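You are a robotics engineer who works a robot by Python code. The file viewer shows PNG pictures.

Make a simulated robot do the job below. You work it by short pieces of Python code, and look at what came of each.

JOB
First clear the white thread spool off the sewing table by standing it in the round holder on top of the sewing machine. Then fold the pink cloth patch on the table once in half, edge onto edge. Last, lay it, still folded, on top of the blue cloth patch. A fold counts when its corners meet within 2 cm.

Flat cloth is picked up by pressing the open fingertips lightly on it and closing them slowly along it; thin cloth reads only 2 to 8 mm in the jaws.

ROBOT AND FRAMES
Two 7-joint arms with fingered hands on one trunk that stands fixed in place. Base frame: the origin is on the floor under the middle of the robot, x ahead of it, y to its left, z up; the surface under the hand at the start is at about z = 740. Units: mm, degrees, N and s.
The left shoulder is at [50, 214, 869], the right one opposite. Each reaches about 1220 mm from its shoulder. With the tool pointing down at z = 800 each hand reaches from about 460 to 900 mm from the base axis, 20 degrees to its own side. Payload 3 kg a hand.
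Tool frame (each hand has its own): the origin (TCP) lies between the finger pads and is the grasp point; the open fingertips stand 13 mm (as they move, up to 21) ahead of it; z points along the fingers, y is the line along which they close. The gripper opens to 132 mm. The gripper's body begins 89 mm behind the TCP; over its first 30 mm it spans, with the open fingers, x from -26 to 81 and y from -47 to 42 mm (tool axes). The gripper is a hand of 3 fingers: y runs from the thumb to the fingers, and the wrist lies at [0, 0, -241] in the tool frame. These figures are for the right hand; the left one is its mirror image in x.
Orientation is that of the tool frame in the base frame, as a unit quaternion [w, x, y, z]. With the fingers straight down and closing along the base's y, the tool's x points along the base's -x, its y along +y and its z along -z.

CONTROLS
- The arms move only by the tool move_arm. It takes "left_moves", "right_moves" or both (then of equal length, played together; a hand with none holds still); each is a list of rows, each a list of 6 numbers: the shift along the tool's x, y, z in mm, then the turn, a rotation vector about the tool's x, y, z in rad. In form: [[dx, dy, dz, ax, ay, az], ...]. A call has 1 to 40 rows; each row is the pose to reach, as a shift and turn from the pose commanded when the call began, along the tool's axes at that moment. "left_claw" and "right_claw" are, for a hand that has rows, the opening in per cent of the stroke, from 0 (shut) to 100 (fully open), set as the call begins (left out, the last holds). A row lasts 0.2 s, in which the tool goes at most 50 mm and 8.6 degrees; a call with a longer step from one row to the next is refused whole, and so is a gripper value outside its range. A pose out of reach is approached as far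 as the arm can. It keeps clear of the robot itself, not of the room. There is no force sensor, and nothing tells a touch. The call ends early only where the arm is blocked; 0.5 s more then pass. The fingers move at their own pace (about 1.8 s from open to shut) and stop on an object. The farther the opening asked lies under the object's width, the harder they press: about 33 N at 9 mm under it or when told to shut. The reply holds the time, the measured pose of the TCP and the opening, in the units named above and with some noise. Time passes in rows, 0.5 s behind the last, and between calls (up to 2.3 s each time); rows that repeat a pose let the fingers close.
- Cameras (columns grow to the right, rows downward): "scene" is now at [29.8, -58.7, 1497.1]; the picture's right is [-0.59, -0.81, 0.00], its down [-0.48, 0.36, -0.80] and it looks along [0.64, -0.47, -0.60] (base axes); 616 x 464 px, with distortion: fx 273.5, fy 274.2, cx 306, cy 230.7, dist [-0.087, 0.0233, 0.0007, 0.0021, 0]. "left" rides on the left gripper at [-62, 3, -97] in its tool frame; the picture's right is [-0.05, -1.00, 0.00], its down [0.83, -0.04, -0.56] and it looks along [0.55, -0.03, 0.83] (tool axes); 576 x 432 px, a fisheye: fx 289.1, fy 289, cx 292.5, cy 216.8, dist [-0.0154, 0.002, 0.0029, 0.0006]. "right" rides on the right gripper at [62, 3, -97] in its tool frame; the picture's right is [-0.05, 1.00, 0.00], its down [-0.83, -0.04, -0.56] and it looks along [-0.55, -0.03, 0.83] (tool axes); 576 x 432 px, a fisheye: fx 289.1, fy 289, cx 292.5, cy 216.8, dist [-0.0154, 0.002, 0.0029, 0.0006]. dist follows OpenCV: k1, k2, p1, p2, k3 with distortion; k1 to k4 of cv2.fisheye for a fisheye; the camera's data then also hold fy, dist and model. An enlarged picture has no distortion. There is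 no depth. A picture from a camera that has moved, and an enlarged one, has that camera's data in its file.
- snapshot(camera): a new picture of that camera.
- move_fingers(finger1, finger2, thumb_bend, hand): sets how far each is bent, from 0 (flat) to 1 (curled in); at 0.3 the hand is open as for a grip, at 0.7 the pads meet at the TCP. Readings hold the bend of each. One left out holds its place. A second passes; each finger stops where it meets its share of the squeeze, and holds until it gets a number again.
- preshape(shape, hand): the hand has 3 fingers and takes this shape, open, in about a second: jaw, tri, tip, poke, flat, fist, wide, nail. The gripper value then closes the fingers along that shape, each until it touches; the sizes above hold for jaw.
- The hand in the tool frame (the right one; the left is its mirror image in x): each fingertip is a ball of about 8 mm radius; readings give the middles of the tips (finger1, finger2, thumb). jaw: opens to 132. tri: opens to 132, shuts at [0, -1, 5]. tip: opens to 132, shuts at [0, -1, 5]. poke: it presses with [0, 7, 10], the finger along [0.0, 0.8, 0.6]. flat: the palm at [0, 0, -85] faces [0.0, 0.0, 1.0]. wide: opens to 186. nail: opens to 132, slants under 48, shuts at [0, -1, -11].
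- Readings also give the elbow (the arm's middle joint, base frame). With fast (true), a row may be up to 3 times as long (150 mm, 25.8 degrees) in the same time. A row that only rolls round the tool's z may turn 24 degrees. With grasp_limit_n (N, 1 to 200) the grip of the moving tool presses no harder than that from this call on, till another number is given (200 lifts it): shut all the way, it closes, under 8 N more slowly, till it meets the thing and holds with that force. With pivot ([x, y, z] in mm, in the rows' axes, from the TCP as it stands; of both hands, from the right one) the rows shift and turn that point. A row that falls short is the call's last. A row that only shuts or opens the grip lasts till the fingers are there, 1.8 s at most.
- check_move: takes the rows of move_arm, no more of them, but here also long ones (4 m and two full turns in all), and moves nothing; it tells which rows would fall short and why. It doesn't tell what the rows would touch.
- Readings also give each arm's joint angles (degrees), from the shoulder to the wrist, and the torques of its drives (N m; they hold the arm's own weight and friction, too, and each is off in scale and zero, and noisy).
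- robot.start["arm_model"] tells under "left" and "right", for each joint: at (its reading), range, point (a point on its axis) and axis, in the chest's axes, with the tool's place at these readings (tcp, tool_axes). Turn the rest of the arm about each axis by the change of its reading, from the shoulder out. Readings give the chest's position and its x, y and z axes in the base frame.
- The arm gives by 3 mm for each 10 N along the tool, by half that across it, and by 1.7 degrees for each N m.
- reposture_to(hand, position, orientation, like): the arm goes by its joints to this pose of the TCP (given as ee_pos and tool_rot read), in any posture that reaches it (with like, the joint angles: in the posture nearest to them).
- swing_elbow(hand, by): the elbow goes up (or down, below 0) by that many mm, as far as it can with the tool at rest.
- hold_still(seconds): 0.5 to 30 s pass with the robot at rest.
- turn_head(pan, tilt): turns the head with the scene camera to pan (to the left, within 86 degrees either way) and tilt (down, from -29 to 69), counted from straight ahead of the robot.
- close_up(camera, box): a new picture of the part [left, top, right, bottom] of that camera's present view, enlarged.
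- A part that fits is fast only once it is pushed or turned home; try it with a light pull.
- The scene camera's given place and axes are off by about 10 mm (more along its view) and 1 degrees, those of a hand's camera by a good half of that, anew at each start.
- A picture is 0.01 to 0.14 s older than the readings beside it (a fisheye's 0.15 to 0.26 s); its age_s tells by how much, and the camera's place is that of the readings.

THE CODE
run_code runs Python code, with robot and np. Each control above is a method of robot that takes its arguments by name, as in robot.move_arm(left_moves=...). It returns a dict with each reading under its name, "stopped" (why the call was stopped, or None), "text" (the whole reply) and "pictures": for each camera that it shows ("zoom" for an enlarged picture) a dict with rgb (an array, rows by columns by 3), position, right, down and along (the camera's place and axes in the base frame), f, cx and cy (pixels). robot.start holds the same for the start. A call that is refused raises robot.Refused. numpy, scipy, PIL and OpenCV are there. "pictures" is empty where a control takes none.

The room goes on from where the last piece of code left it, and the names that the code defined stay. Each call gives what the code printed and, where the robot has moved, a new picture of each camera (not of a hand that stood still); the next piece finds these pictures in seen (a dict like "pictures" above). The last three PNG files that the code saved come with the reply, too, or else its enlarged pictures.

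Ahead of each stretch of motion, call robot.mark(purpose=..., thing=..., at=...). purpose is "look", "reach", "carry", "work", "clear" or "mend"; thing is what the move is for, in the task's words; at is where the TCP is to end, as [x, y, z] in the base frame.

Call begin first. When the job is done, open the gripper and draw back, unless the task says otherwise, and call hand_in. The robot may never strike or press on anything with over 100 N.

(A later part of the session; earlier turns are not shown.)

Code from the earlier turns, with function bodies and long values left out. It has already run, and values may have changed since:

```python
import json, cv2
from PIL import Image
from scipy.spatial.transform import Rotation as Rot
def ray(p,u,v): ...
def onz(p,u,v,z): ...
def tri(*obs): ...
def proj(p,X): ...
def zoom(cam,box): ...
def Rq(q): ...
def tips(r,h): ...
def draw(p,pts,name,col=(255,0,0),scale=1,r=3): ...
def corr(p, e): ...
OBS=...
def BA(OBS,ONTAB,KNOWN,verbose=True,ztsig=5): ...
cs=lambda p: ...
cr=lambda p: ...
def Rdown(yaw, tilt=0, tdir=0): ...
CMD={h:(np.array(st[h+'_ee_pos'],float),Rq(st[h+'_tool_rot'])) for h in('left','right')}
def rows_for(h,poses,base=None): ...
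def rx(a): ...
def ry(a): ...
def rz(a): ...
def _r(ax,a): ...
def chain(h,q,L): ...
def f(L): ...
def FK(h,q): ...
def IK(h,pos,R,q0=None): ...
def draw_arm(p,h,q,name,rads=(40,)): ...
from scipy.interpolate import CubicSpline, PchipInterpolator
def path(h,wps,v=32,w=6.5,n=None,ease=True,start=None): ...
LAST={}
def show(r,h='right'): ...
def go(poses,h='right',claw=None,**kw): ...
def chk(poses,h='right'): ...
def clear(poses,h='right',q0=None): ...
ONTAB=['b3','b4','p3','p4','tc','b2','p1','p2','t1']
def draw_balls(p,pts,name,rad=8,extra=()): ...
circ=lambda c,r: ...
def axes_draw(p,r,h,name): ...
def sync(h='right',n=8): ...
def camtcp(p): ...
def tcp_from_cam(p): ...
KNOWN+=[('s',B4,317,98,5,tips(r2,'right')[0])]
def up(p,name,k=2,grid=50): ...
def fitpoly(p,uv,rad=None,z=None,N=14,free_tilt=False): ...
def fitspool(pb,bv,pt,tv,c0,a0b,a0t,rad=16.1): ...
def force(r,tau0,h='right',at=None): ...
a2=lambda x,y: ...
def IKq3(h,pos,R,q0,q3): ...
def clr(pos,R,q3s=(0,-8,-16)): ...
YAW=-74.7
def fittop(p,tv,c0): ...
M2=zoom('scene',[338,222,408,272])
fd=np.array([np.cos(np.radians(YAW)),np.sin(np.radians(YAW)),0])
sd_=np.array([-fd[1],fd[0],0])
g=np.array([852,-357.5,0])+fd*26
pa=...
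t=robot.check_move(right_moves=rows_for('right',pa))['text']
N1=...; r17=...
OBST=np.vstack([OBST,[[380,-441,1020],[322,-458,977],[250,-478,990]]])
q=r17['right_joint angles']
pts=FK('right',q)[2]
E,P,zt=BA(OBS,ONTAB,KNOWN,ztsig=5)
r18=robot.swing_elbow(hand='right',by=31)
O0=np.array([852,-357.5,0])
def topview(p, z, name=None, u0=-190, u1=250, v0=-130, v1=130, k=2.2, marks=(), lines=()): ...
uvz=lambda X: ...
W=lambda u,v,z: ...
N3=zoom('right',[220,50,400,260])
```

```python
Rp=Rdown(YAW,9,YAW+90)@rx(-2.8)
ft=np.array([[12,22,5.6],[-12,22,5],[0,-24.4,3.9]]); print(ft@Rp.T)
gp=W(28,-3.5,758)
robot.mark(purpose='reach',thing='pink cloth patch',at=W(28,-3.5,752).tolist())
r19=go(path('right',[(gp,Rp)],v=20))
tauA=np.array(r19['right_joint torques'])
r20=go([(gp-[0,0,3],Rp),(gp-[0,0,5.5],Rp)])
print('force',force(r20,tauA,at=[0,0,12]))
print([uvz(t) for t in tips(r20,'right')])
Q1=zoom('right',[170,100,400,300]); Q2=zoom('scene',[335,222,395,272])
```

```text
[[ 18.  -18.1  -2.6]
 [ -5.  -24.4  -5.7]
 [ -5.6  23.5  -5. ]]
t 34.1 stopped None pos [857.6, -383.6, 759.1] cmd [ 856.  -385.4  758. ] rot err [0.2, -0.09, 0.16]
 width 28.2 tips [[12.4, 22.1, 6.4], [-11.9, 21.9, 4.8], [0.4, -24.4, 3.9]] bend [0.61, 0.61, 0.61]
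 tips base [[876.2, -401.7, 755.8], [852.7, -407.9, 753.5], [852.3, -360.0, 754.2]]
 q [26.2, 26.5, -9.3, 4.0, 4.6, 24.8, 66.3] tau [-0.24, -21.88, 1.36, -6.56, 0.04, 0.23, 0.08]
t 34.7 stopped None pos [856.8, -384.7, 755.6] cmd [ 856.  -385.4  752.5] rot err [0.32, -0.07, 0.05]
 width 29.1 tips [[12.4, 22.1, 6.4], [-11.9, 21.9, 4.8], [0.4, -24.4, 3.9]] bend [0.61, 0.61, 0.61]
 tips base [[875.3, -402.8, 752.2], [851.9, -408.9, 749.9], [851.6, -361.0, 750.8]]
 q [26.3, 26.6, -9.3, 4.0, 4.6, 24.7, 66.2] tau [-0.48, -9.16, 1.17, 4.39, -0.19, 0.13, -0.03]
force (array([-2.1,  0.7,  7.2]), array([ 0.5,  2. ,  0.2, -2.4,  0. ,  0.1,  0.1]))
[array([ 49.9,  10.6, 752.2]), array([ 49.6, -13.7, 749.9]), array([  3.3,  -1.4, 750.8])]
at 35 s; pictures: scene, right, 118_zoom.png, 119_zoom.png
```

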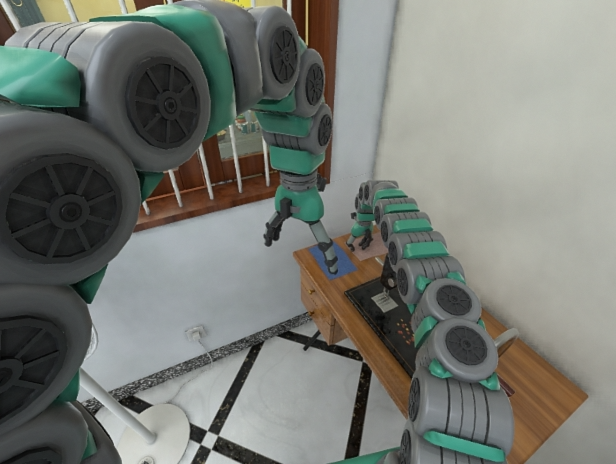

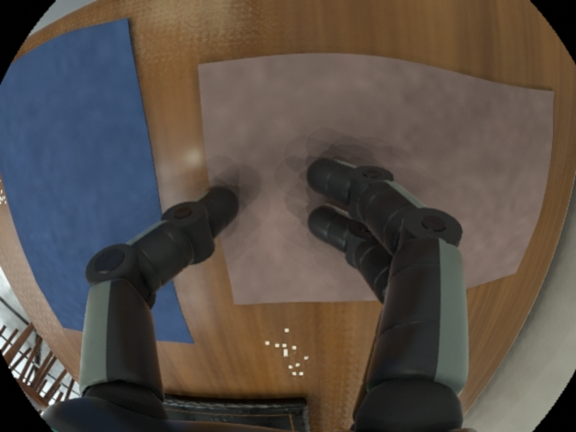

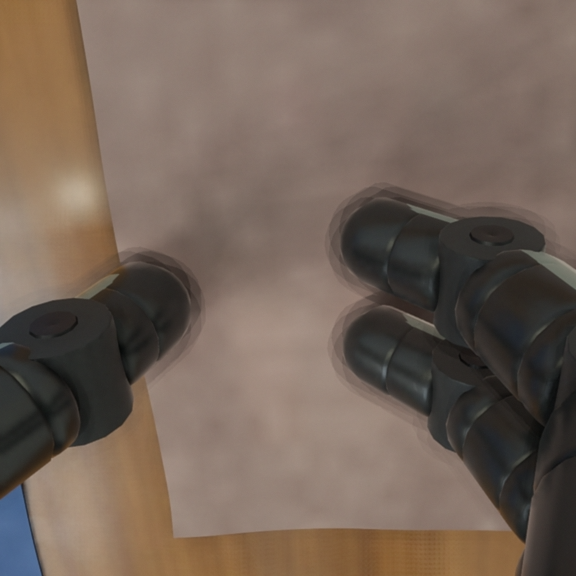

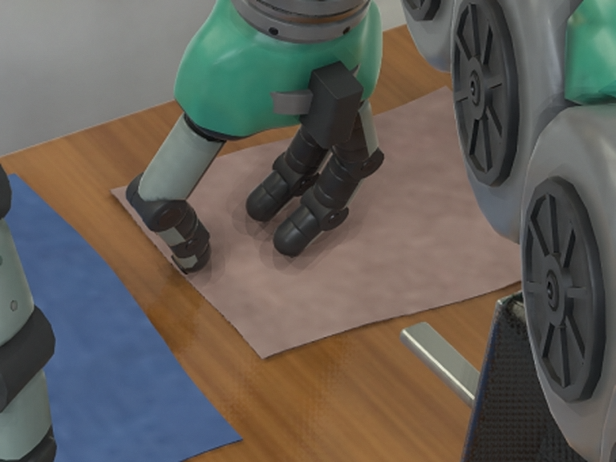

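```python
r21=go([CMD['right']],claw=0,grasp_limit_n=12)
print('force',force(r21,tauA,at=[0,0,12])[0])
Q1=zoom('right',[170,100,400,300]); Q2=zoom('scene',[335,222,395,272])
```

```text
t 35.4 stopped None pos [856.9, -385.2, 755.5] cmd [ 856.  -385.4  752.5] rot err [0.11, -0.22, 0.04]
 width 16.3 tips [[11.6, 14.4, 6.0], [-11.3, 17.9, 4.0], [0.6, -17.4, 3.6]] bend [0.66, 0.64, 0.65]
 tips base [[872.6, -396.1, 752.1], [851.4, -405.4, 750.6], [853.6, -368.3, 751.2]]
 q [26.2, 26.6, -9.3, 4.0, 4.5, 24.7, 66.2] tau [-0.5, -4.83, -0.12, 4.11, 0.29, 3.21, -0.07]
force [ 1.1 -1.   6.5]
at 36 s; pictures: scene, right, 122_zoom.png, 123_zoom.png
```

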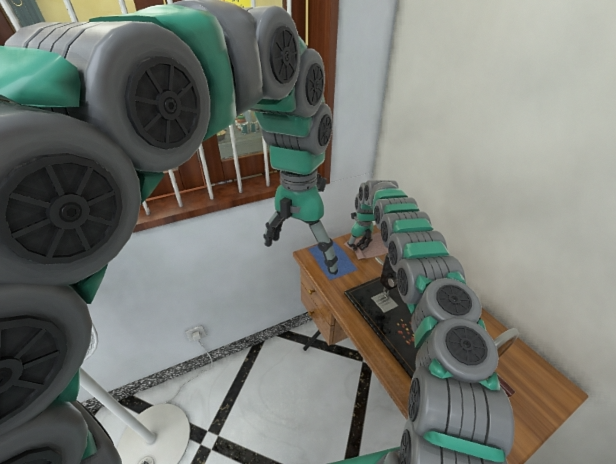

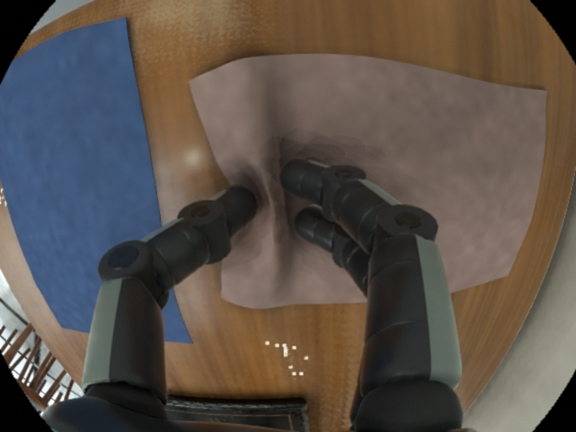

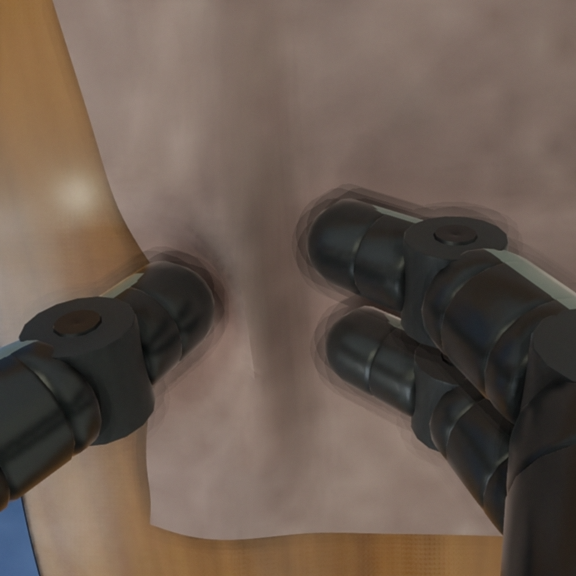

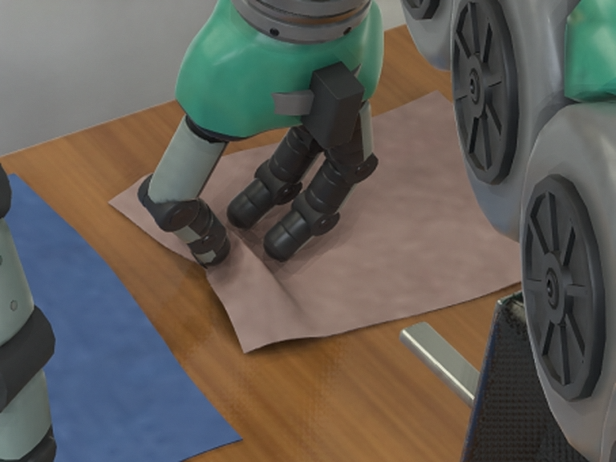

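```python
p0=CMD['right'][0].copy()
r22=go([(p0+[0,0,0.4],Rp),(p0+[0,0,0.8],Rp),(p0+[0,0,1.2],Rp)],claw=0,grasp_limit_n=25)
print('force',force(r22,tauA,at=[0,0,12])[0])
Q1=zoom('right',[170,100,400,300]); Q2=zoom('scene',[335,222,395,272])
```

```text
t 37.4 stopped None pos [855.0, -385.9, 756.4] cmd [ 856.  -385.4  753.7] rot err [0.06, 0.12, 0.03]
 width 0.1 tips [[12.0, 1.7, 5.8], [-12.3, 4.7, 5.2], [-0.3, -6.6, 4.1]] bend [0.72, 0.72, 0.7]
 tips base [[867.8, -384.4, 752.6], [845.3, -393.7, 749.6], [853.7, -379.6, 752.0]]
 q [26.3, 26.5, -9.3, 4.2, 4.5, 24.6, 66.2] tau [-0.64, -13.76, -0.39, 2.07, 0.3, 1.67, 0.02]
force [ 0.3 -0.9  3.9]
at 38 s; pictures: scene, right, 126_zoom.png, 127_zoom.png
```

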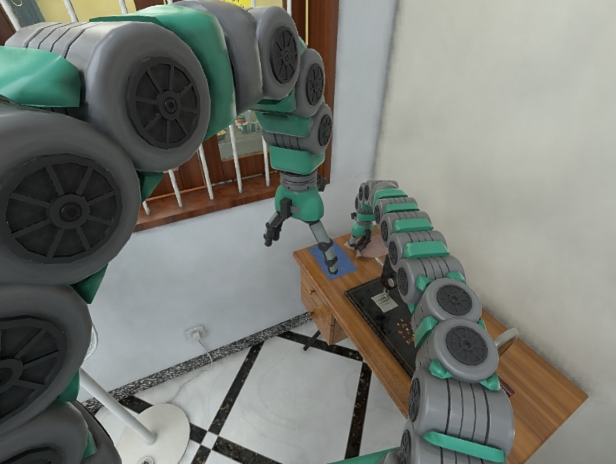

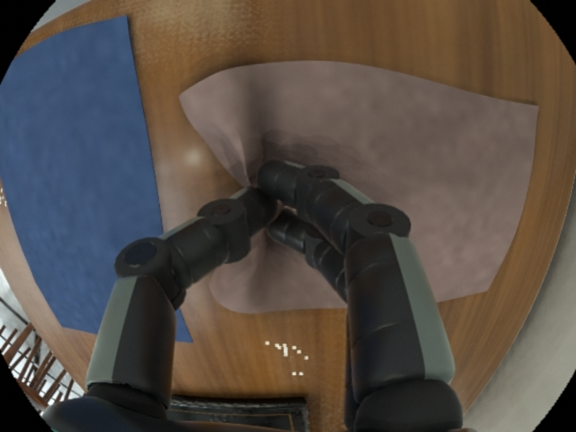

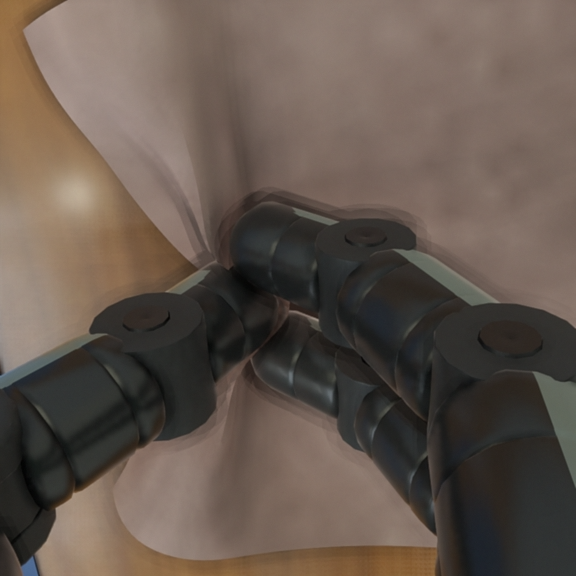

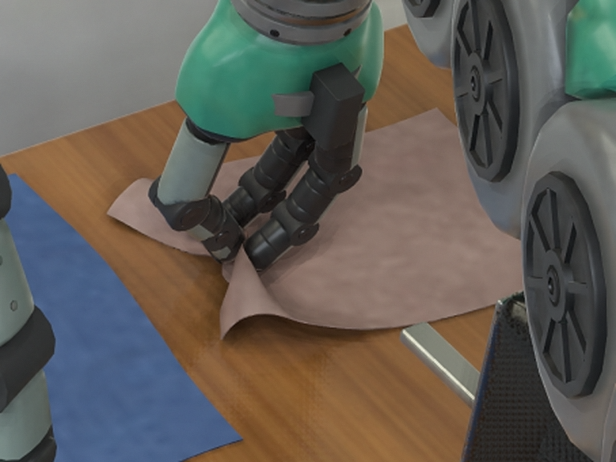

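```python
RB=seen['right']
for n,(u,v) in dict(p2=(538,105),p3=(489,290),p1=(180,95)).items(): print(n,uvz(onz(cr(RB),u,v,740)))
topview(cr(RB),740,'a.png',u0=-60,u1=240,v0=-110,v1=110,k=2.5)
robot.mark(purpose='work',thing='pink cloth patch',at=W(60,-4,795).tolist())
Rm=Rdown(YAW,15,5)
wp=[(W(34,-3.5,772),Rdown(YAW,11,12)@rx(-1.5)),(W(60,-4,795),Rm)]
print([clr(p,R,(0,-9,-12)) for p,R in wp])
r23=go(path('right',wp,v=12))
Q1=zoom('right',[130,60,450,340]); Q2=zoom('scene',[330,212,400,272]); Image.fromarray(Q1['rgb']).save('b.png'); Image.fromarray(Q2['rgb']).save('c.png')
```

```text
p2 [178.1  46.4 740. ]
p3 [170.5 -80.6 740. ]
p1 [-11.4  45.8 740. ]
['q3 0 q4 6 e 0.0 mach 149 wall 210 | q3 -9 q4 5 e 0.0 mach 139 wall 210 | q3 -12 q4 4 e 0.0 mach 132 wall 210', 'q3 0 q4 7 e 0.0 mach 161 wall 186 | q3 -9 q4 5 e 0.0 mach 154 wall 186 | q3 -12 q4 5 e 0.0 mach 143 wall 186']
t 40.3 stopped None pos [863.0, -416.1, 796.8] cmd [ 864.  -416.4  795. ] rot err [0.03, -0.19, 0.01]
 width 0.1 tips [[12.0, 1.7, 5.8], [-12.3, 4.7, 5.2], [0.1, -7.0, 4.6]] bend [0.72, 0.71, 0.7]
 tips base [[876.1, -414.5, 794.4], [854.1, -423.7, 788.8], [862.5, -409.2, 792.1]]
 q [28.1, 24.6, -8.4, 6.0, 9.6, 22.5, 60.7] tau [-0.19, -21.46, 1.54, -5.52, 0.1, -0.07, 0.0]
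at 41 s; pictures: scene, right, a.png, b.png, c.png
```

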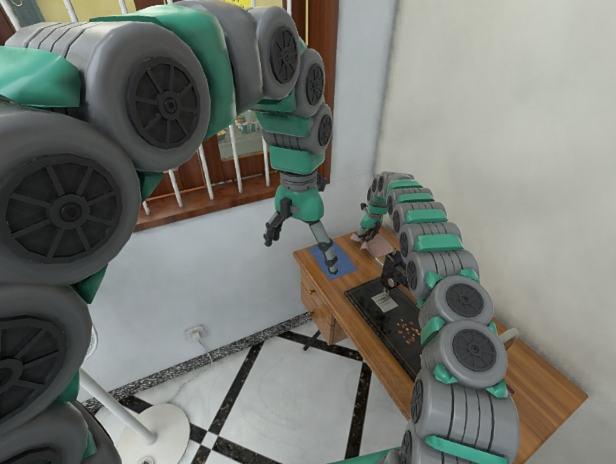

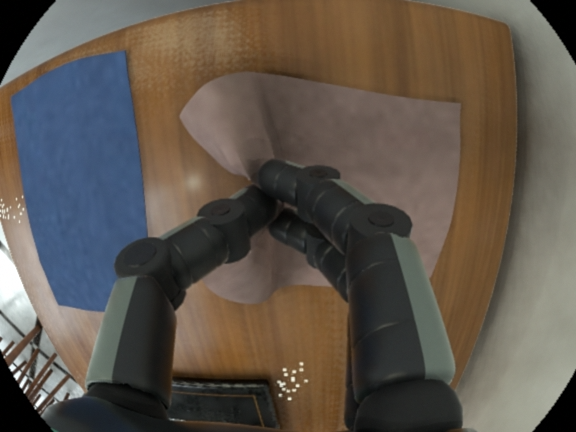

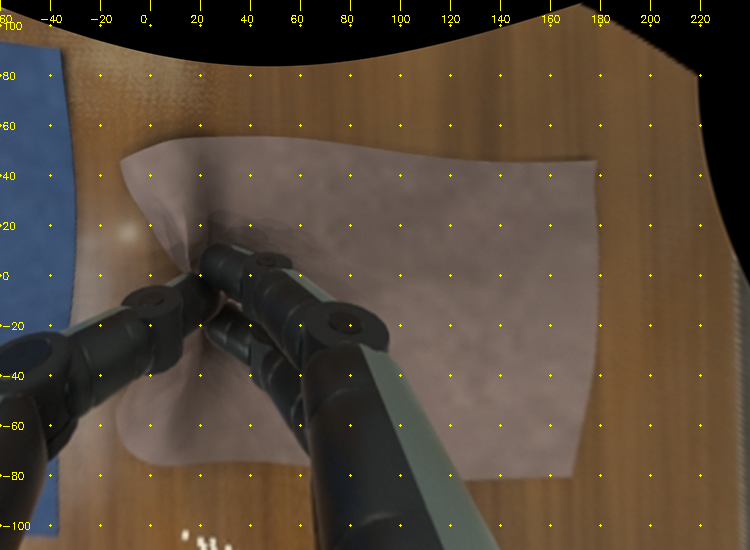

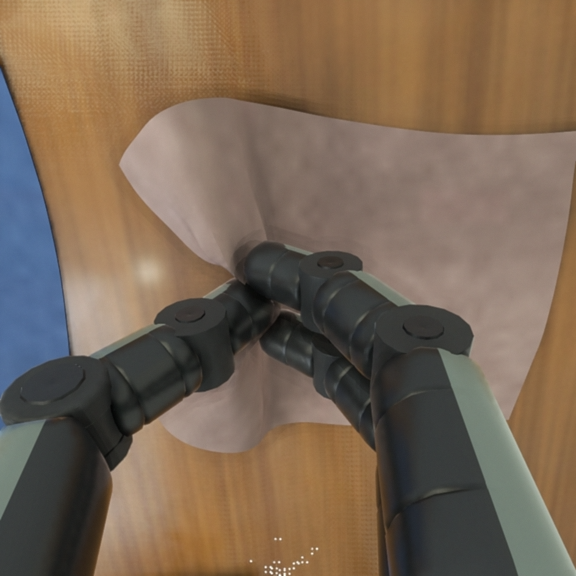

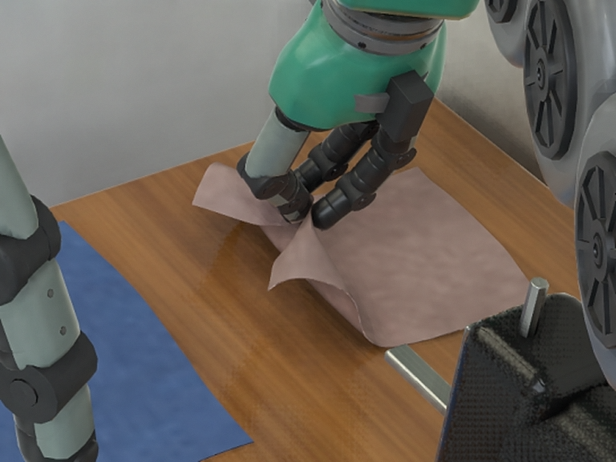

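```python
RC=seen['right']
for n,(u,v) in dict(p2=(461,102),side=(350,90),side4=(330,286)).items(): print(n,uvz(onz(cr(RC),u,v,740)))
for n,(u,v) in dict(p2=(418,167),p3=(528,281)).items(): print(n,uvz(onz(cs(Q2),u,v,740)))
wp=[(W(85,-8,802),Rdown(YAW-1,18,5)),(W(112,-11,793),Rdown(YAW-2,21,5)),(W(130,-13,774),Rdown(YAW-3,23,5))]
print([clr(p,R,(0,-6,-10)) for p,R in wp])
```

```text
p2 [180.2  45.5 740. ]
side [103.6  48.1 740. ]
side4 [ 90.3 -79.2 740. ]
p2 [180.4  45.2 740. ]
p3 [171.3 -65.5 740. ]
['q3 0 q4 7 e 0.0 mach 164 wall 163 | q3 -6 q4 7 e 0.0 mach 162 wall 163 | q3 -10 q4 6 e 0.0 mach 150 wall 163', 'q3 0 q4 7 e 0.0 mach 157 wall 138 | q3 -6 q4 7 e 0.0 mach 150 wall 138 | q3 -10 q4 6 e 0.0 mach 138 wall 138', 'q3 0 q4 8 e 0.0 mach 145 wall 121 | q3 -6 q4 7 e 0.0 mach 136 wall 121 | q3 -10 q4 6 e 0.0 mach 125 wall 121']
at 41 s; pictures: none, as the robot has not moved
```

```python
wp=[(W(86,-8,802),Rdown(YAW-1,18,5)),(W(114,-11,793),Rdown(YAW-2,21,5)),(W(133,-13,775),Rdown(YAW-3,23,5))]
robot.mark(purpose='work',thing='pink cloth patch',at=wp[-1][0].tolist())
r24=go(path('right',wp,v=13))
Q1=zoom('right',[130,40,470,340]); Q2=zoom('scene',[335,212,405,272])
```

```text
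t 42.9 stopped None pos [874.8, -489.6, 774.1] cmd [ 874.6 -489.2  775. ] rot err [-0.15, 0.13, 0.09]
 width 0.1 tips [[12.0, 1.7, 5.8], [-12.3, 4.7, 5.2], [0.1, -7.0, 4.6]] bend [0.72, 0.71, 0.7]
 tips base [[888.2, -488.6, 773.5], [866.7, -496.6, 764.8], [875.2, -482.6, 769.5]]
 q [30.6, 25.3, -5.9, 6.7, 14.2, 18.9, 53.2] tau [-0.78, -23.58, 0.46, -4.25, 0.19, -0.38, 0.08]
at 43 s; pictures: scene, right, 134_zoom.png, 135_zoom.png
```

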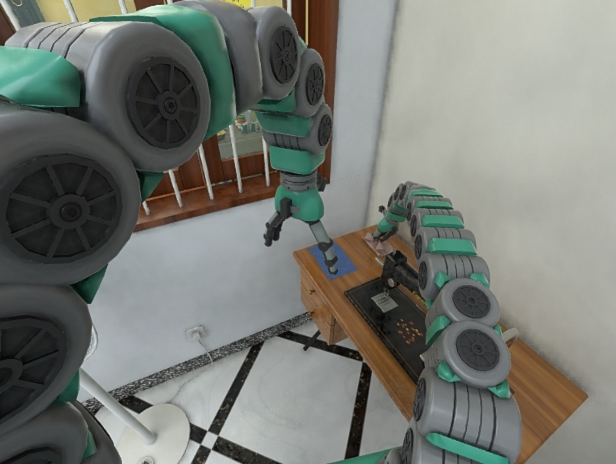

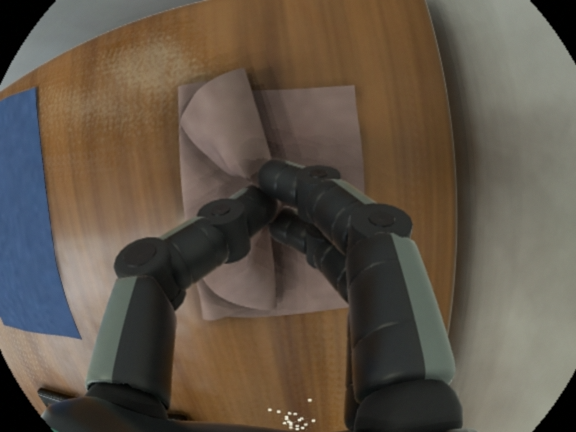

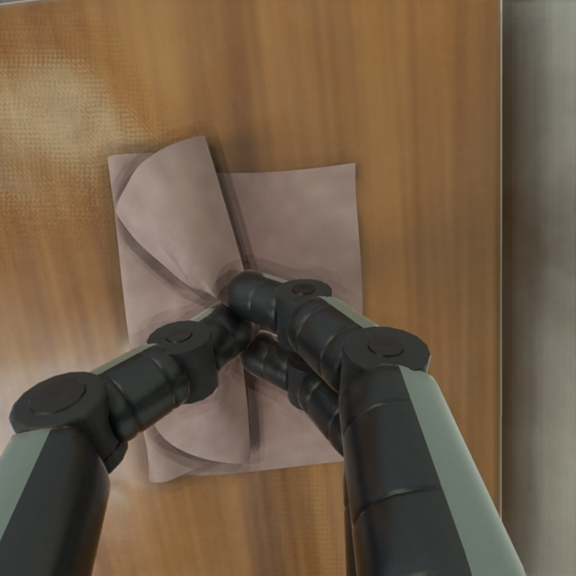

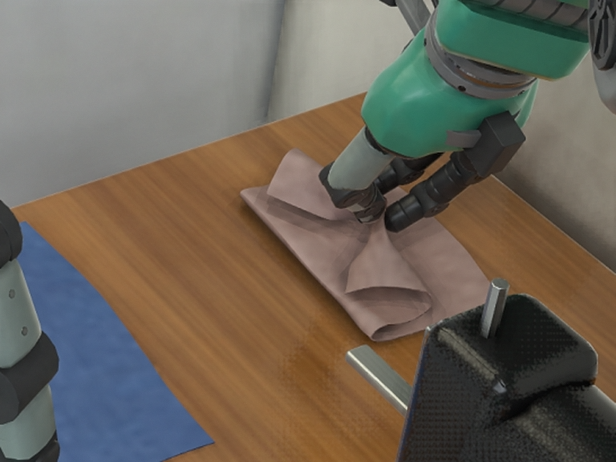

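```python
def path2(wps,start,v=30,w=7.5,n=None,ease=True):
    """waypoints (pos, yaw, tilt, tdir, roll) with yaw unwrapped"""
    A=[start]+list(wps)
    X=np.array([np.r_[p,y,t*np.cos(np.radians(d)),t*np.sin(np.radians(d)),r] for p,y,t,d,r in A],float)
    mk=lambda x:(x[:3],Rdown(x[3],np.hypot(x[4],x[5]),np.degrees(np.arctan2(x[5],x[4])))@rx(x[6]))
    seg=np.maximum(np.maximum(np.linalg.norm(np.diff(X[:,:3],axis=0),axis=1)/v,np.linalg.norm(np.diff(X[:,3:],axis=0),axis=1)/w),1e-3)
    s=np.r_[0,np.cumsum(seg)]; f=PchipInterpolator(s,X)
    ss=np.linspace(0,s[-1],400); Y=f(ss)
    ds=np.maximum(np.linalg.norm(np.diff(Y[:,:3],axis=0),axis=1)/v,np.linalg.norm(np.diff(Y[:,3:],axis=0),axis=1)/w); c=np.r_[0,np.cumsum(ds)]
    ramp=2.0 if ease else 0
    if n is None: n=max(2,int(np.ceil(c[-1]+ramp)))
    tt=np.linspace(0,n,2001); vel=np.minimum(1,np.minimum(tt,n-tt)/max(ramp,1e-6)+0.1) if ease else np.ones_like(tt)
    cum=np.cumsum(vel); cum=(cum-cum[0])/(cum[-1]-cum[0])
    return [mk(f(np.interp(np.interp(i,tt,cum)*c[-1],c,ss))) for i in range(1,n+1)]
def steps(pa):
    pr=[CMD['right']]+pa
    return max(np.linalg.norm(b[0]-a[0]) for a,b in zip(pr,pr[1:])),max(np.degrees(Rot.from_matrix(b[1]@a[1].T).magnitude()) for a,b in zip(pr,pr[1:]))
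cur=(W(133,-13,775),YAW-3,23,5,0)
Y2=YAW+180
wl=[(W(122,-16,825),YAW-2,21,0,0),(W(116,-26,890),YAW+12,19,-8,0),(W(122,-38,925),YAW+80,18,-15,0),(W(135,-48,922),Y2,18,-20,0)]
pa=path2(wl,cur,v=24,w=8.1); print(len(pa),steps(pa))
clear(pa[::3]+[pa[-1]])
for p,t in [(W(100,-48,880),15),(W(20,-48,802),9),(W(50,-48,790),10),(W(75,-48,760),10),(W(75,-48,760),12)]: print(clr(p,Rdown(YAW,t,-20),(0,-6,-10)))
print(clr(W(27,-48,752),Rdown(YAW,0,-20),(0,-4,-8)),'\n',clr(W(27,-48,752),Rdown(YAW,4,-20),(0,-4,-8)))
print(robot.check_move(right_moves=rows_for('right',pa))['text'])
```

```text
28 (np.float64(23.438048315042607), np.float64(7.9897268447422265))
[ 874. -487.  783.] q [22.3 24.8 -0.2  7.3 11.9 18.8 50.9] ikerr 0.0 arm-axis→machine 151 hand→machine 157 axis→wall 123
[ 865. -478.  848.] q [20.3 23.  -0.1  7.   6.7 21.3 52. ] ikerr 0.0 arm-axis→machine 184 hand→machine 167 axis→wall 141
[ 855. -477.  900.] q [19.4 22.  -0.1  6.2  3.3 23.6 34.5] ikerr 0.0 arm-axis→machine 204 hand→machine 166 axis→wall 150
[ 851. -480.  916.] q [19.3 21.7 -0.1  5.8  2.3 24.5 11.1] ikerr 0.0 arm-axis→machine 208 hand→machine 173 axis→wall 150
[ 849. -483.  924.] q [ 19.4  21.7  -0.1   5.5   1.7  25.  -12.6] ikerr 0.0 arm-axis→machine 209 hand→machine 170 axis→wall 148
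[ 847. -487.  925.] q [ 19.5  21.6  -0.1   5.6   1.2  25.  -36.3] ikerr 0.0 arm-axis→machine 209 hand→machine 176 axis→wall 147
[ 845. -490.  925.] q [ 19.6  21.5  -0.1   5.7   0.8  24.9 -60.1] ikerr 0.0 arm-axis→machine 210 hand→machine 160 axis→wall 145
[ 843. -494.  924.] q [ 19.7  21.5  -0.1   5.8   0.4  24.8 -83.9] ikerr 0.0 arm-axis→machine 210 hand→machine 160 axis→wall 143
[ 842. -498.  923.] q [  19.9   21.5   -0.1    5.8    0.1   24.8 -107.8] ikerr 0.0 arm-axis→machine 210 hand→machine 165 axis→wall 141
[ 841. -500.  922.] q [  20.    21.5   -0.1    5.8    0.    24.7 -125.2] ikerr 0.0 arm-axis→machine 209 hand→machine 175 axis→wall 138
[ 841. -500.  922.] q [  19.9   21.5   -0.     5.8   -0.    24.7 -125.2] ikerr 0.0 arm-axis→machine 209 hand→machine 175 axis→wall 138
q3 0 q4 8 e 0.0 mach 217 wall 165 | q3 -6 q4 7 e 0.0 mach 206 wall 165 | q3 -10 q4 7 e 0.0 mach 196 wall 165
q3 -0 q4 10 e 0.0 mach 169 wall 234 | q3 -6 q4 10 e 0.0 mach 169 wall 234 | q3 -10 q4 9 e 0.0 mach 169 wall 234
q3 0 q4 9 e 0.0 mach 171 wall 206 | q3 -6 q4 9 e 0.0 mach 171 wall 206 | q3 -10 q4 8 e 0.0 mach 171 wall 206
q3 0 q4 8 e 0.0 mach 149 wall 181 | q3 -6 q4 8 e 0.0 mach 146 wall 181 | q3 -10 q4 7 e 0.0 mach 142 wall 181
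q3 0 q4 9 e 0.0 mach 151 wall 185 | q3 -6 q4 9 e 0.0 mach 149 wall 185 | q3 -10 q4 8 e 0.0 mach 146 wall 185
q3 0 q4 4 e 0.0 mach 133 wall 211 | q3 -4 q4 4 e 0.0 mach 129 wall 211 | q3 -8 q4 3 e 0.0 mach 121 wall 211 
 q3 -0 q4 7 e 0.0 mach 149 wall 218 | q3 -4 q4 7 e 0.0 mach 147 wall 218 | q3 -8 q4 6 e 0.0 mach 143 wall 218
right hand would fall short: row 27, 28 (row 27: joint 7 at its end (1 is at the shoulder); short by 2.0 mm and 51.0 degrees; another posture of the arm reaches the last pose)
right fingertips at the last pose, as now bent (base frame): [[832.0, -502.0, 913.0], [853.0, -494.0, 920.0], [845.0, -507.0, 920.0]]
at 46 s; pictures: scene
```

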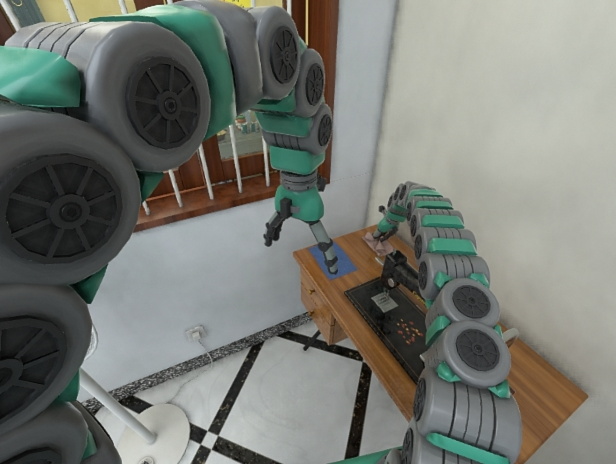

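```python
wl=[(W(122,-16,825),YAW-2,21,0,0),(W(116,-26,890),YAW+12,19,-8,0),(W(122,-38,922),YAW+80,18,-15,0),(W(135,-46,918),YAW+168,18,-20,0)]
pa=path2(wl,cur,v=24,w=8.1); print(len(pa),steps(pa))
t=robot.check_move(right_moves=rows_for('right',pa))['text']; print(t)
if t.startswith('every'):
    robot.mark(purpose='mend',thing='pink cloth patch',at=wl[-1][0].tolist())
    r25=go(pa); cur=wl[-1]
    Q1=zoom('right',[130,20,470,320]); Q2=zoom('scene',[325,175,425,275])
```

```text
27 (np.float64(22.965548435433057), np.float64(7.831736196078188))
every row is in reach
right fingertips at the last pose, as now bent (base frame): [[834.0, -499.0, 909.0], [856.0, -495.0, 917.0], [845.0, -507.0, 916.0]]
t 54.2 stopped None pos [843.6, -499.2, 918.3] cmd [ 843.3 -499.9  918. ] rot err [0.05, -0.06, 0.19]
 width 0.1 tips [[12.0, 0.9, 6.7], [-11.7, 5.0, 5.2], [0.1, -5.8, 4.4]] bend [0.72, 0.71, 0.7]
 tips base [[834.0, -499.9, 908.4], [856.1, -493.9, 916.1], [845.0, -505.4, 914.8]]
 q [50.6, 27.3, -20.3, -4.4, 2.0, 32.0, -102.4] tau [-1.54, -19.68, 1.9, -5.1, -0.07, -0.14, -0.02]
at 55 s; pictures: scene, right, 141_zoom.png, 142_zoom.png
```

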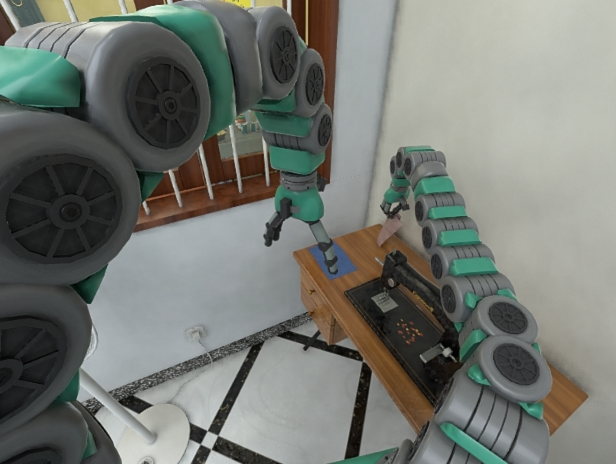

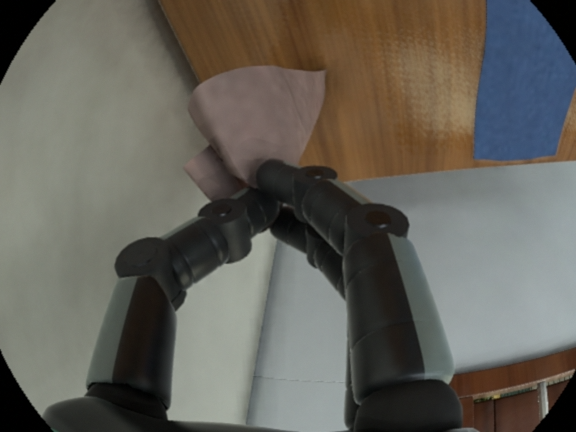

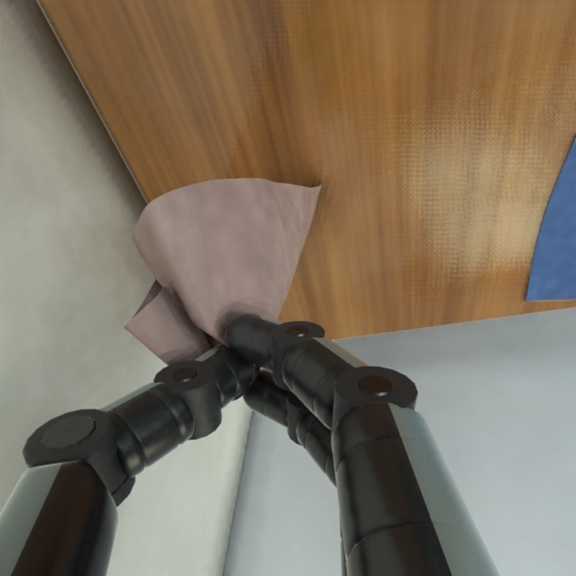

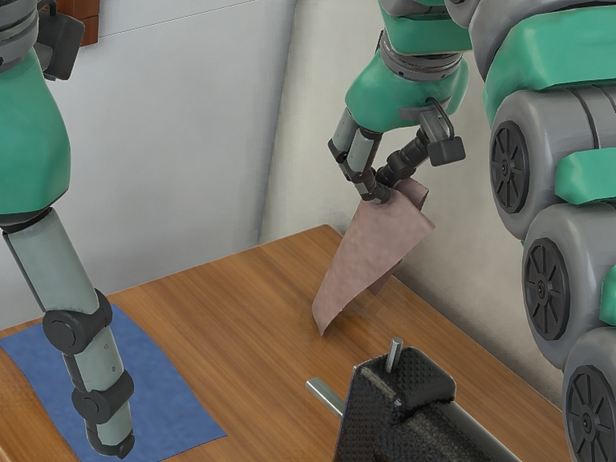

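```python
for n,a,b in [('free inner',(322,335),(321,186)),('held inner',(434,228),(133,235)),('held outer',(429,189),(124,327))]:
    X,e=tri((cs(Q2),*a),(cr(Q1),*b)); print(n,uvz(X),e)
print([uvz(t) for t in tips(r25,'right')])
q=r25['right_joint angles']; pts=FK('right',q)[2]; print(pts.round(0),r25['right_elbow'])
dense=np.concatenate([np.linspace(pts[i],pts[i+1],5) for i in range(3,len(pts)-1)])
print([round(float(np.linalg.norm(dense-o,axis=1).min())) for o in OBST[[4,9,20,-3,-2,-1]]])
def simq(q,poses,wt=np.ones(7),sub=4):
    q=np.array(q,float); out=[]; p0,R0_,_=FK('right',q)
    for p,R in poses:
        for k in range(1,sub+1):
            pt=p0+(np.array(p)-p0)*k/sub; Rt=Rot.from_rotvec(Rot.from_matrix(R@R0_.T).as_rotvec()*k/sub).as_matrix()@R0_
            for it in range(2):
                pc_,Rc_,_=FK('right',q); J=np.zeros((6,7))
                for i in range(7):
                    dq=q.copy(); dq[i]+=0.01; p2,R2,_=FK('right',dq); J[:,i]=np.r_[p2-pc_,Rot.from_matrix(R2@Rc_.T).as_rotvec()*300]/0.01
                e=np.r_[pt-pc_,Rot.from_matrix(Rt@Rc_.T).as_rotvec()*300]
                Jw=J/wt; q=q+(Jw.T@np.linalg.solve(Jw@Jw.T+0.01*np.eye(6),e))/wt
        p0,R0_=np.array(p),R; out.append(q.copy())
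    return out
for wt in (np.ones(7),np.sqrt([1,3,2,4,1,3,1]),np.array([1,3,2,4,1,3,1.])): print(simq(r24['right_joint angles'],pa,wt,sub=1)[-1])
print(q)
Q3=zoom('scene',[368,195,412,252]); Q4=zoom('right',[170,50,340,220])
```

```text
free inner [115.2 -33.1 741.7] [1.4, 1.4]
held inner [172.7 -81.2 878. ] [0.5, 0.5]
held outer [179.7 -59.4 903.2] [0.8, 0.8]
[array([132.6, -54.9, 908.4]), array([132.6, -32.1, 916.1]), array([140.8, -45.7, 914.8])]
[[  50. -214.  869.]
 [  50. -214.  954.]
 [  72. -240. 1021.]
 [ 111. -288. 1065.]
 [ 159. -346. 1076.]
 [ 223. -384. 1086.]
 [ 298. -397. 1094.]
 [ 371. -409. 1108.]
 [ 444. -420. 1127.]
 [ 514. -430. 1152.]
 [ 583. -440. 1183.]
 [ 642. -448. 1209.]
 [ 716. -461. 1198.]
 [ 773. -474. 1149.]
 [ 790. -480. 1092.]] [514.5, -429.5, 1150.2]
[205, 198, 181, 94, 134, 133]
[  50.5   27.5  -20.3   -4.6    1.6   32.1 -102.3]
[  49.7   26.1  -19.4   -2.6    4.3   30.5 -102.7]
[  42.5   23.3  -14.8    2.1    7.7   27.1 -106.1]
[50.6, 27.3, -20.3, -4.4, 2.0, 32.0, -102.4]
at 57 s; pictures: 144_zoom.png, 145_zoom.png
```

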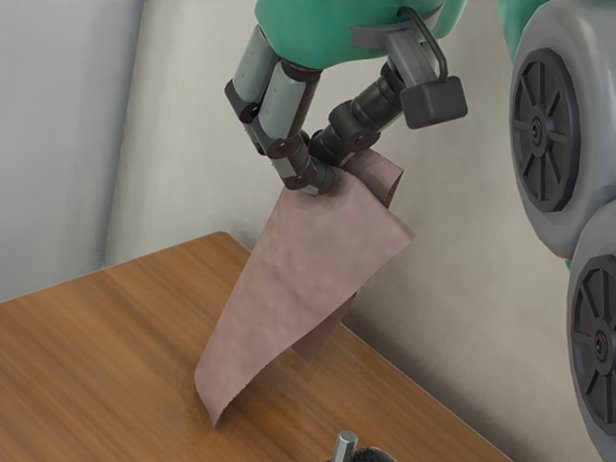

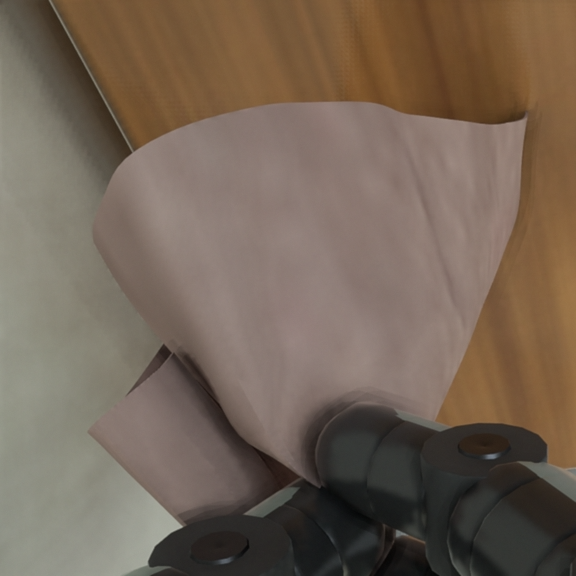

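```python
pin_=tips(r25,'right').mean(0)
for nm,uv in [('outer free',(308,361)),('edge sil',(195,378)),('cross',(291,347))]:
    for z in (745,755,765,775,785,795):
        X=onz(cs(Q3),*uv,z); print(nm,uvz(X),round(np.linalg.norm(X-pin_)),proj(cr(Q4),X)[0])
# inner long edge: scene pixels, matched on the hand view outline
out4=np.array([(94,235),(100,200),(118,168),(150,140),(200,120),(260,106),(320,101),(370,103),(400,112),(450,119),(500,124),(526,117)],float)
dn=np.concatenate([np.linspace(a,b,30) for a,b in zip(out4,out4[1:])])
for uv in [(415,236),(385,264),(356,292),(320,322),(291,346),(260,370),(235,397),(215,428)]:
    zs=np.arange(735,900,0.5); Xs=np.array([onz(cs(Q3),*uv,z) for z in zs]); pr=proj(cr(Q4),Xs)
    d=np.linalg.norm(pr[:,None]-dn[None],axis=2).min(1); i=d.argmin(); print(uv,uvz(Xs[i]),pr[i],d[i].round(1))
```

```text
outer free [193.  -14.7 745. ] 180 [310.4 224.7]
outer free [183.3 -23.8 755. ] 166 [321.6 206.9]
outer free [173.6 -32.9 765. ] 153 [334.4 186.8]
outer free [163.9 -42.  775. ] 141 [349.  163.8]
outer free [154.2 -51.1 785. ] 130 [365.9 137.2]
outer free [144.5 -60.2 795. ] 120 [385.6 106.2]
edge sil [128.   -0.1 745. ] 174 [512.6 226.6]
edge sil [119.2  -9.4 755. ] 163 [534.4 208.3]
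edge sil [110.3 -18.7 765. ] 152 [559.1 187.6]
edge sil [101.5 -28.  775. ] 143 [587.5 163.8]
edge sil [ 92.6 -37.3 785. ] 135 [620.4 136.3]
edge sil [ 83.8 -46.6 795. ] 129 [659. 104.]
cross [192.5  -0.8 745. ] 183 [326.5 262.6]
cross [182.9 -10.1 755. ] 169 [338.1 247.2]
cross [173.2 -19.4 765. ] 155 [351.2 229.9]
cross [163.5 -28.7 775. ] 142 [366.1 210.2]
cross [153.8 -38.  785. ] 130 [383.3 187.6]
cross [144.1 -47.3 795. ] 118 [403.2 161.4]
(415, 236) [167.9 -86.1 883.5] [ 99.2 204.9] 0.0
(385, 264) [146.6 -91.5 877. ] [222.1 114.4] 0.7
(356, 292) [140.3 -83.9 857. ] [311.1 102.4] 1.0
(320, 322) [134.1 -71.8 832. ] [391.  108.3] 0.9
(291, 346) [130.1 -60.5 810. ] [438.2 116.7] 0.6
(260, 370) [124.2 -49.1 788. ] [482.8 122. ] 0.3
(235, 397) [121.9 -38.2 762.5] [506.1 122. ] 0.3
(215, 428) [120.7 -29.9 735. ] [520.  111.3] 7.0
at 57 s; pictures: none, as the robot has not moved
```

```python
for q3 in (-20,-15,-10,-5,0,3):
    qq,e=IKq3('right',CMD['right'][0],CMD['right'][1],q,q3); print(q3,qq,FK('right',qq)[2][9].round(0))
for (u,v,z) in [(120,-55,938),(120,-75,938),(110,-75,938),(100,-85,938)]:
    for a,b in [(0,15),(0,25),(5,15),(5,20),(10,10)]:
        # a: lean outward (+v), b: lean toward the wall (+u)
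        t=np.hypot(a,b); d=YAW+np.degrees(np.arctan2(a,b))
        qq,e=IKq3('right',W(u,v,z),Rdown(Y2,t,d),q,-3); print((u,v,z),(a,b),qq,round(e,1))
```

```text
-20 [  50.3   26.9  -20.    -3.8    2.8   31.5 -102.4] [ 514. -430. 1156.]
-15 [  42.9   23.4  -15.     1.9    7.7   27.2 -106. ] [ 515. -413. 1200.]
-10 [  35.    22.3  -10.1    4.2    6.4   25.7 -108.9] [ 520. -401. 1217.]
-5 [  27.4   21.8   -5.1    5.3    3.5   24.9 -111.2] [ 523. -392. 1225.]
0 [  20.    21.7   -0.1    5.7    0.    24.7 -113.1] [ 526. -385. 1227.]
3 [  15.5   21.8    2.9    5.6   -2.1   24.7 -114.2] [ 528. -381. 1227.]
(120, -55, 938) (0, 15) [  15.    27.7   -0.9   -5.5  -13.9   36.9 -124.3] 2.4
(120, -55, 938) (0, 25) [  15.1   22.9   -3.1    3.4  -20.4   29.1 -115.2] 0.0
(120, -55, 938) (5, 15) [  19.9   23.2   -3.1    2.    -8.4   30.1 -120. ] 0.0
(120, -55, 938) (5, 20) [  18.    21.7   -3.1    4.9  -12.8   27.2 -116.9] 0.0
(120, -55, 938) (10, 10) [  23.    22.2   -3.1    3.5   -0.6   28.4 -122.3] 0.0
(120, -75, 938) (0, 15) [  19.4   23.9   -3.1    0.7  -11.3   32.6 -120.9] 0.0
(120, -75, 938) (0, 25) [  15.8   21.    -3.1    6.3  -19.9   27.  -113.8] 0.0
(120, -75, 938) (5, 15) [  20.6   21.2   -3.1    5.2   -7.7   27.8 -120. ] 0.0
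(120, -75, 938) (5, 20) [  18.7   20.1   -3.1    7.4  -12.4   25.4 -116.6] 0.0
(120, -75, 938) (10, 10) [  23.7   20.5   -3.1    6.3    0.1   26.5 -123.2] 0.0
(110, -75, 938) (0, 15) [  18.8   23.1   -3.1    2.   -11.    31.8 -119.8] 0.0
(110, -75, 938) (0, 25) [  15.    20.6   -3.1    7.   -20.    26.6 -112.8] 0.0
(110, -75, 938) (5, 15) [  20.    20.7   -3.1    6.    -7.7   27.3 -119.1] 0.0
(110, -75, 938) (5, 20) [  18.    19.7   -3.1    8.1  -12.5   25.  -115.7] 0.0
(110, -75, 938) (10, 10) [  23.1   20.    -3.1    7.     0.1   25.9 -122.6] 0.0
(100, -85, 938) (0, 15) [  18.5   21.5   -3.1    4.6  -10.5   30.  -118.6] 0.0
(100, -85, 938) (0, 25) [  14.6   19.5   -3.2    8.7  -19.9   25.5 -111.3] 0.0
(100, -85, 938) (5, 15) [  19.6   19.5   -3.1    7.9   -7.5   26.  -118.5] 0.0
(100, -85, 938) (5, 20) [  17.6   18.6   -3.1    9.7  -12.5   23.9 -114.8] 0.0
(100, -85, 938) (10, 10) [  22.7   18.9   -3.1    8.8    0.4   24.7 -122.5] 0.0
at 57 s; pictures: none, as the robot has not moved
```

```python
def lean(a,b): return float(np.hypot(a,b)),float(YAW+np.degrees(np.arctan2(a,b)))
robot.mark(purpose='mend',thing='pink cloth patch',at=W(122,-65,942).tolist())
r26=robot.swing_elbow(hand='right',by=75); LAST['r']=r26; show(r26); print(r26['right_elbow'])
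wl=[(W(122,-65,942),Y2,*lean(2,20),0)]
pa=path2(wl,cur,v=14,w=5); print(len(pa),steps(pa)); qs=simq(r26['right_joint angles'],pa,sub=1); print(qs[-1])
r27=go(pa); cur=wl[-1]
Q3=zoom('scene',[362,185,418,252]); Q4=zoom('right',[140,20,400,260])
```

```text
t 59.0 stopped None pos [845.3, -498.9, 918.6] cmd [ 843.3 -499.9  918. ] rot err [0.17, -0.06, 0.21]
 width 0.1 tips [[12.0, 0.9, 6.7], [-11.7, 5.0, 5.2], [0.1, -5.8, 4.4]] bend [0.72, 0.71, 0.7]
 tips base [[835.7, -499.6, 908.7], [857.8, -493.6, 916.4], [846.7, -505.1, 915.1]]
 q [31.5, 22.0, -7.8, 4.8, 5.4, 25.3, -110.0] tau [-0.54, -22.9, 1.68, -4.15, -0.15, -0.34, 0.01]
[521.5, -396.7, 1219.2]
6 (np.float64(7.592826095121523), np.float64(4.853967109574672))
[  32.2   23.5  -12.4    1.    -9.4   31.3 -114.7]
t 60.9 stopped None pos [821.4, -491.9, 942.3] cmd [ 821.5 -492.3  942. ] rot err [-0.03, 0.03, -0.02]
 width 0.1 tips [[12.3, 2.1, 6.7], [-11.7, 5.0, 5.2], [0.1, -5.8, 4.4]] bend [0.72, 0.71, 0.7]
 tips base [[809.9, -495.5, 934.9], [832.1, -485.9, 936.1], [823.2, -498.6, 940.1]]
 q [32.0, 23.4, -12.3, 1.1, -9.4, 31.3, -114.7] tau [-1.2, -22.79, 1.94, -3.69, -0.78, -0.32, -0.04]
at 61 s; pictures: scene, right, 148_zoom.png, 149_zoom.png
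```

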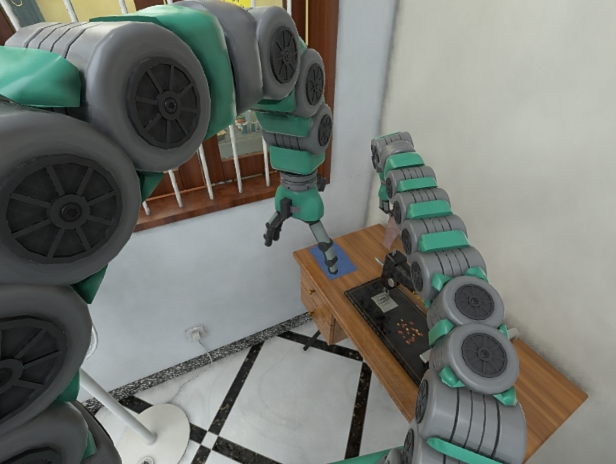

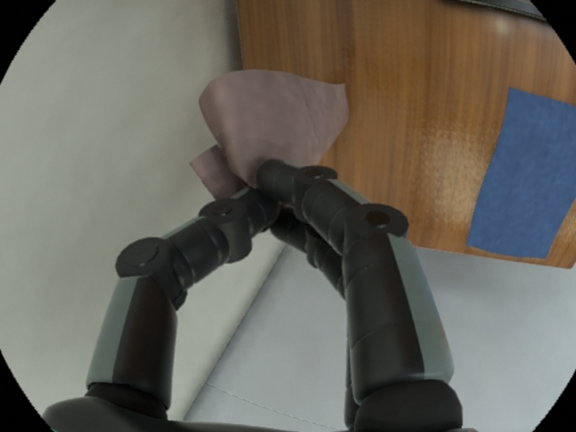

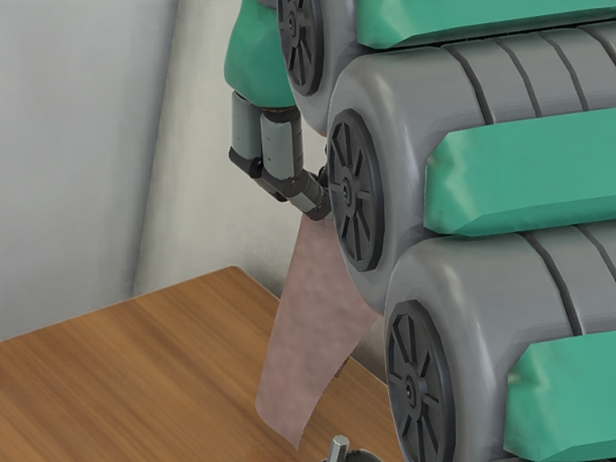

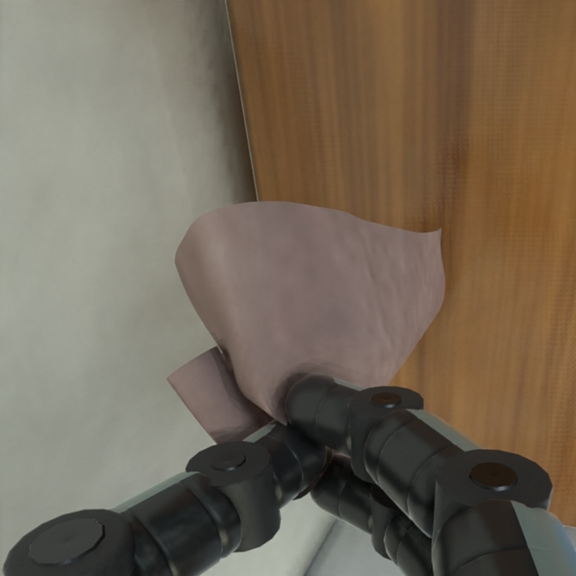

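```python
Q5=zoom('scene',[372,212,408,256]); Q6=zoom('right',[270,50,370,190])
pin_=tips(r27,'right').mean(0); print(uvz(pin_))
X,e=tri((cs(Q3),297,450),(cr(Q4),441,228)); print('inner free',uvz(X),e,np.linalg.norm(X-pin_))
for nm,uv in [('outer free',(337,378)),('edge sil',(256,406))]:
    for z in (765,775,785,795,805):
        X=onz(cs(Q3),*uv,z); print(nm,uvz(X),round(np.linalg.norm(X-pin_)),proj(cr(Q4),X)[0])
```

```text
[123. -65. 937.]
inner free [128.  -84.2 760.4] [1.9, 1.9] 177.7708733645286
outer free [189.5 -42.5 765. ] 186 [333.8 309.3]
outer free [179.5 -51.5 775. ] 172 [342.5 299.7]
outer free [169.6 -60.5 785. ] 159 [352.3 288.9]
outer free [159.7 -69.5 795. ] 147 [363.4 276.6]
outer free [149.8 -78.4 805. ] 135 [376.1 262.6]
edge sil [126.2 -42.9 765. ] 173 [440.2 315.4]
edge sil [117.2 -51.9 775. ] 163 [454.7 305.3]
edge sil [108.1 -60.8 785. ] 153 [471.2 293.9]
edge sil [ 99.  -69.8 795. ] 144 [490.  280.8]
edge sil [ 90.  -78.8 805. ] 137 [511.7 265.7]
at 62 s; pictures: 151_zoom.png, 152_zoom.png
```

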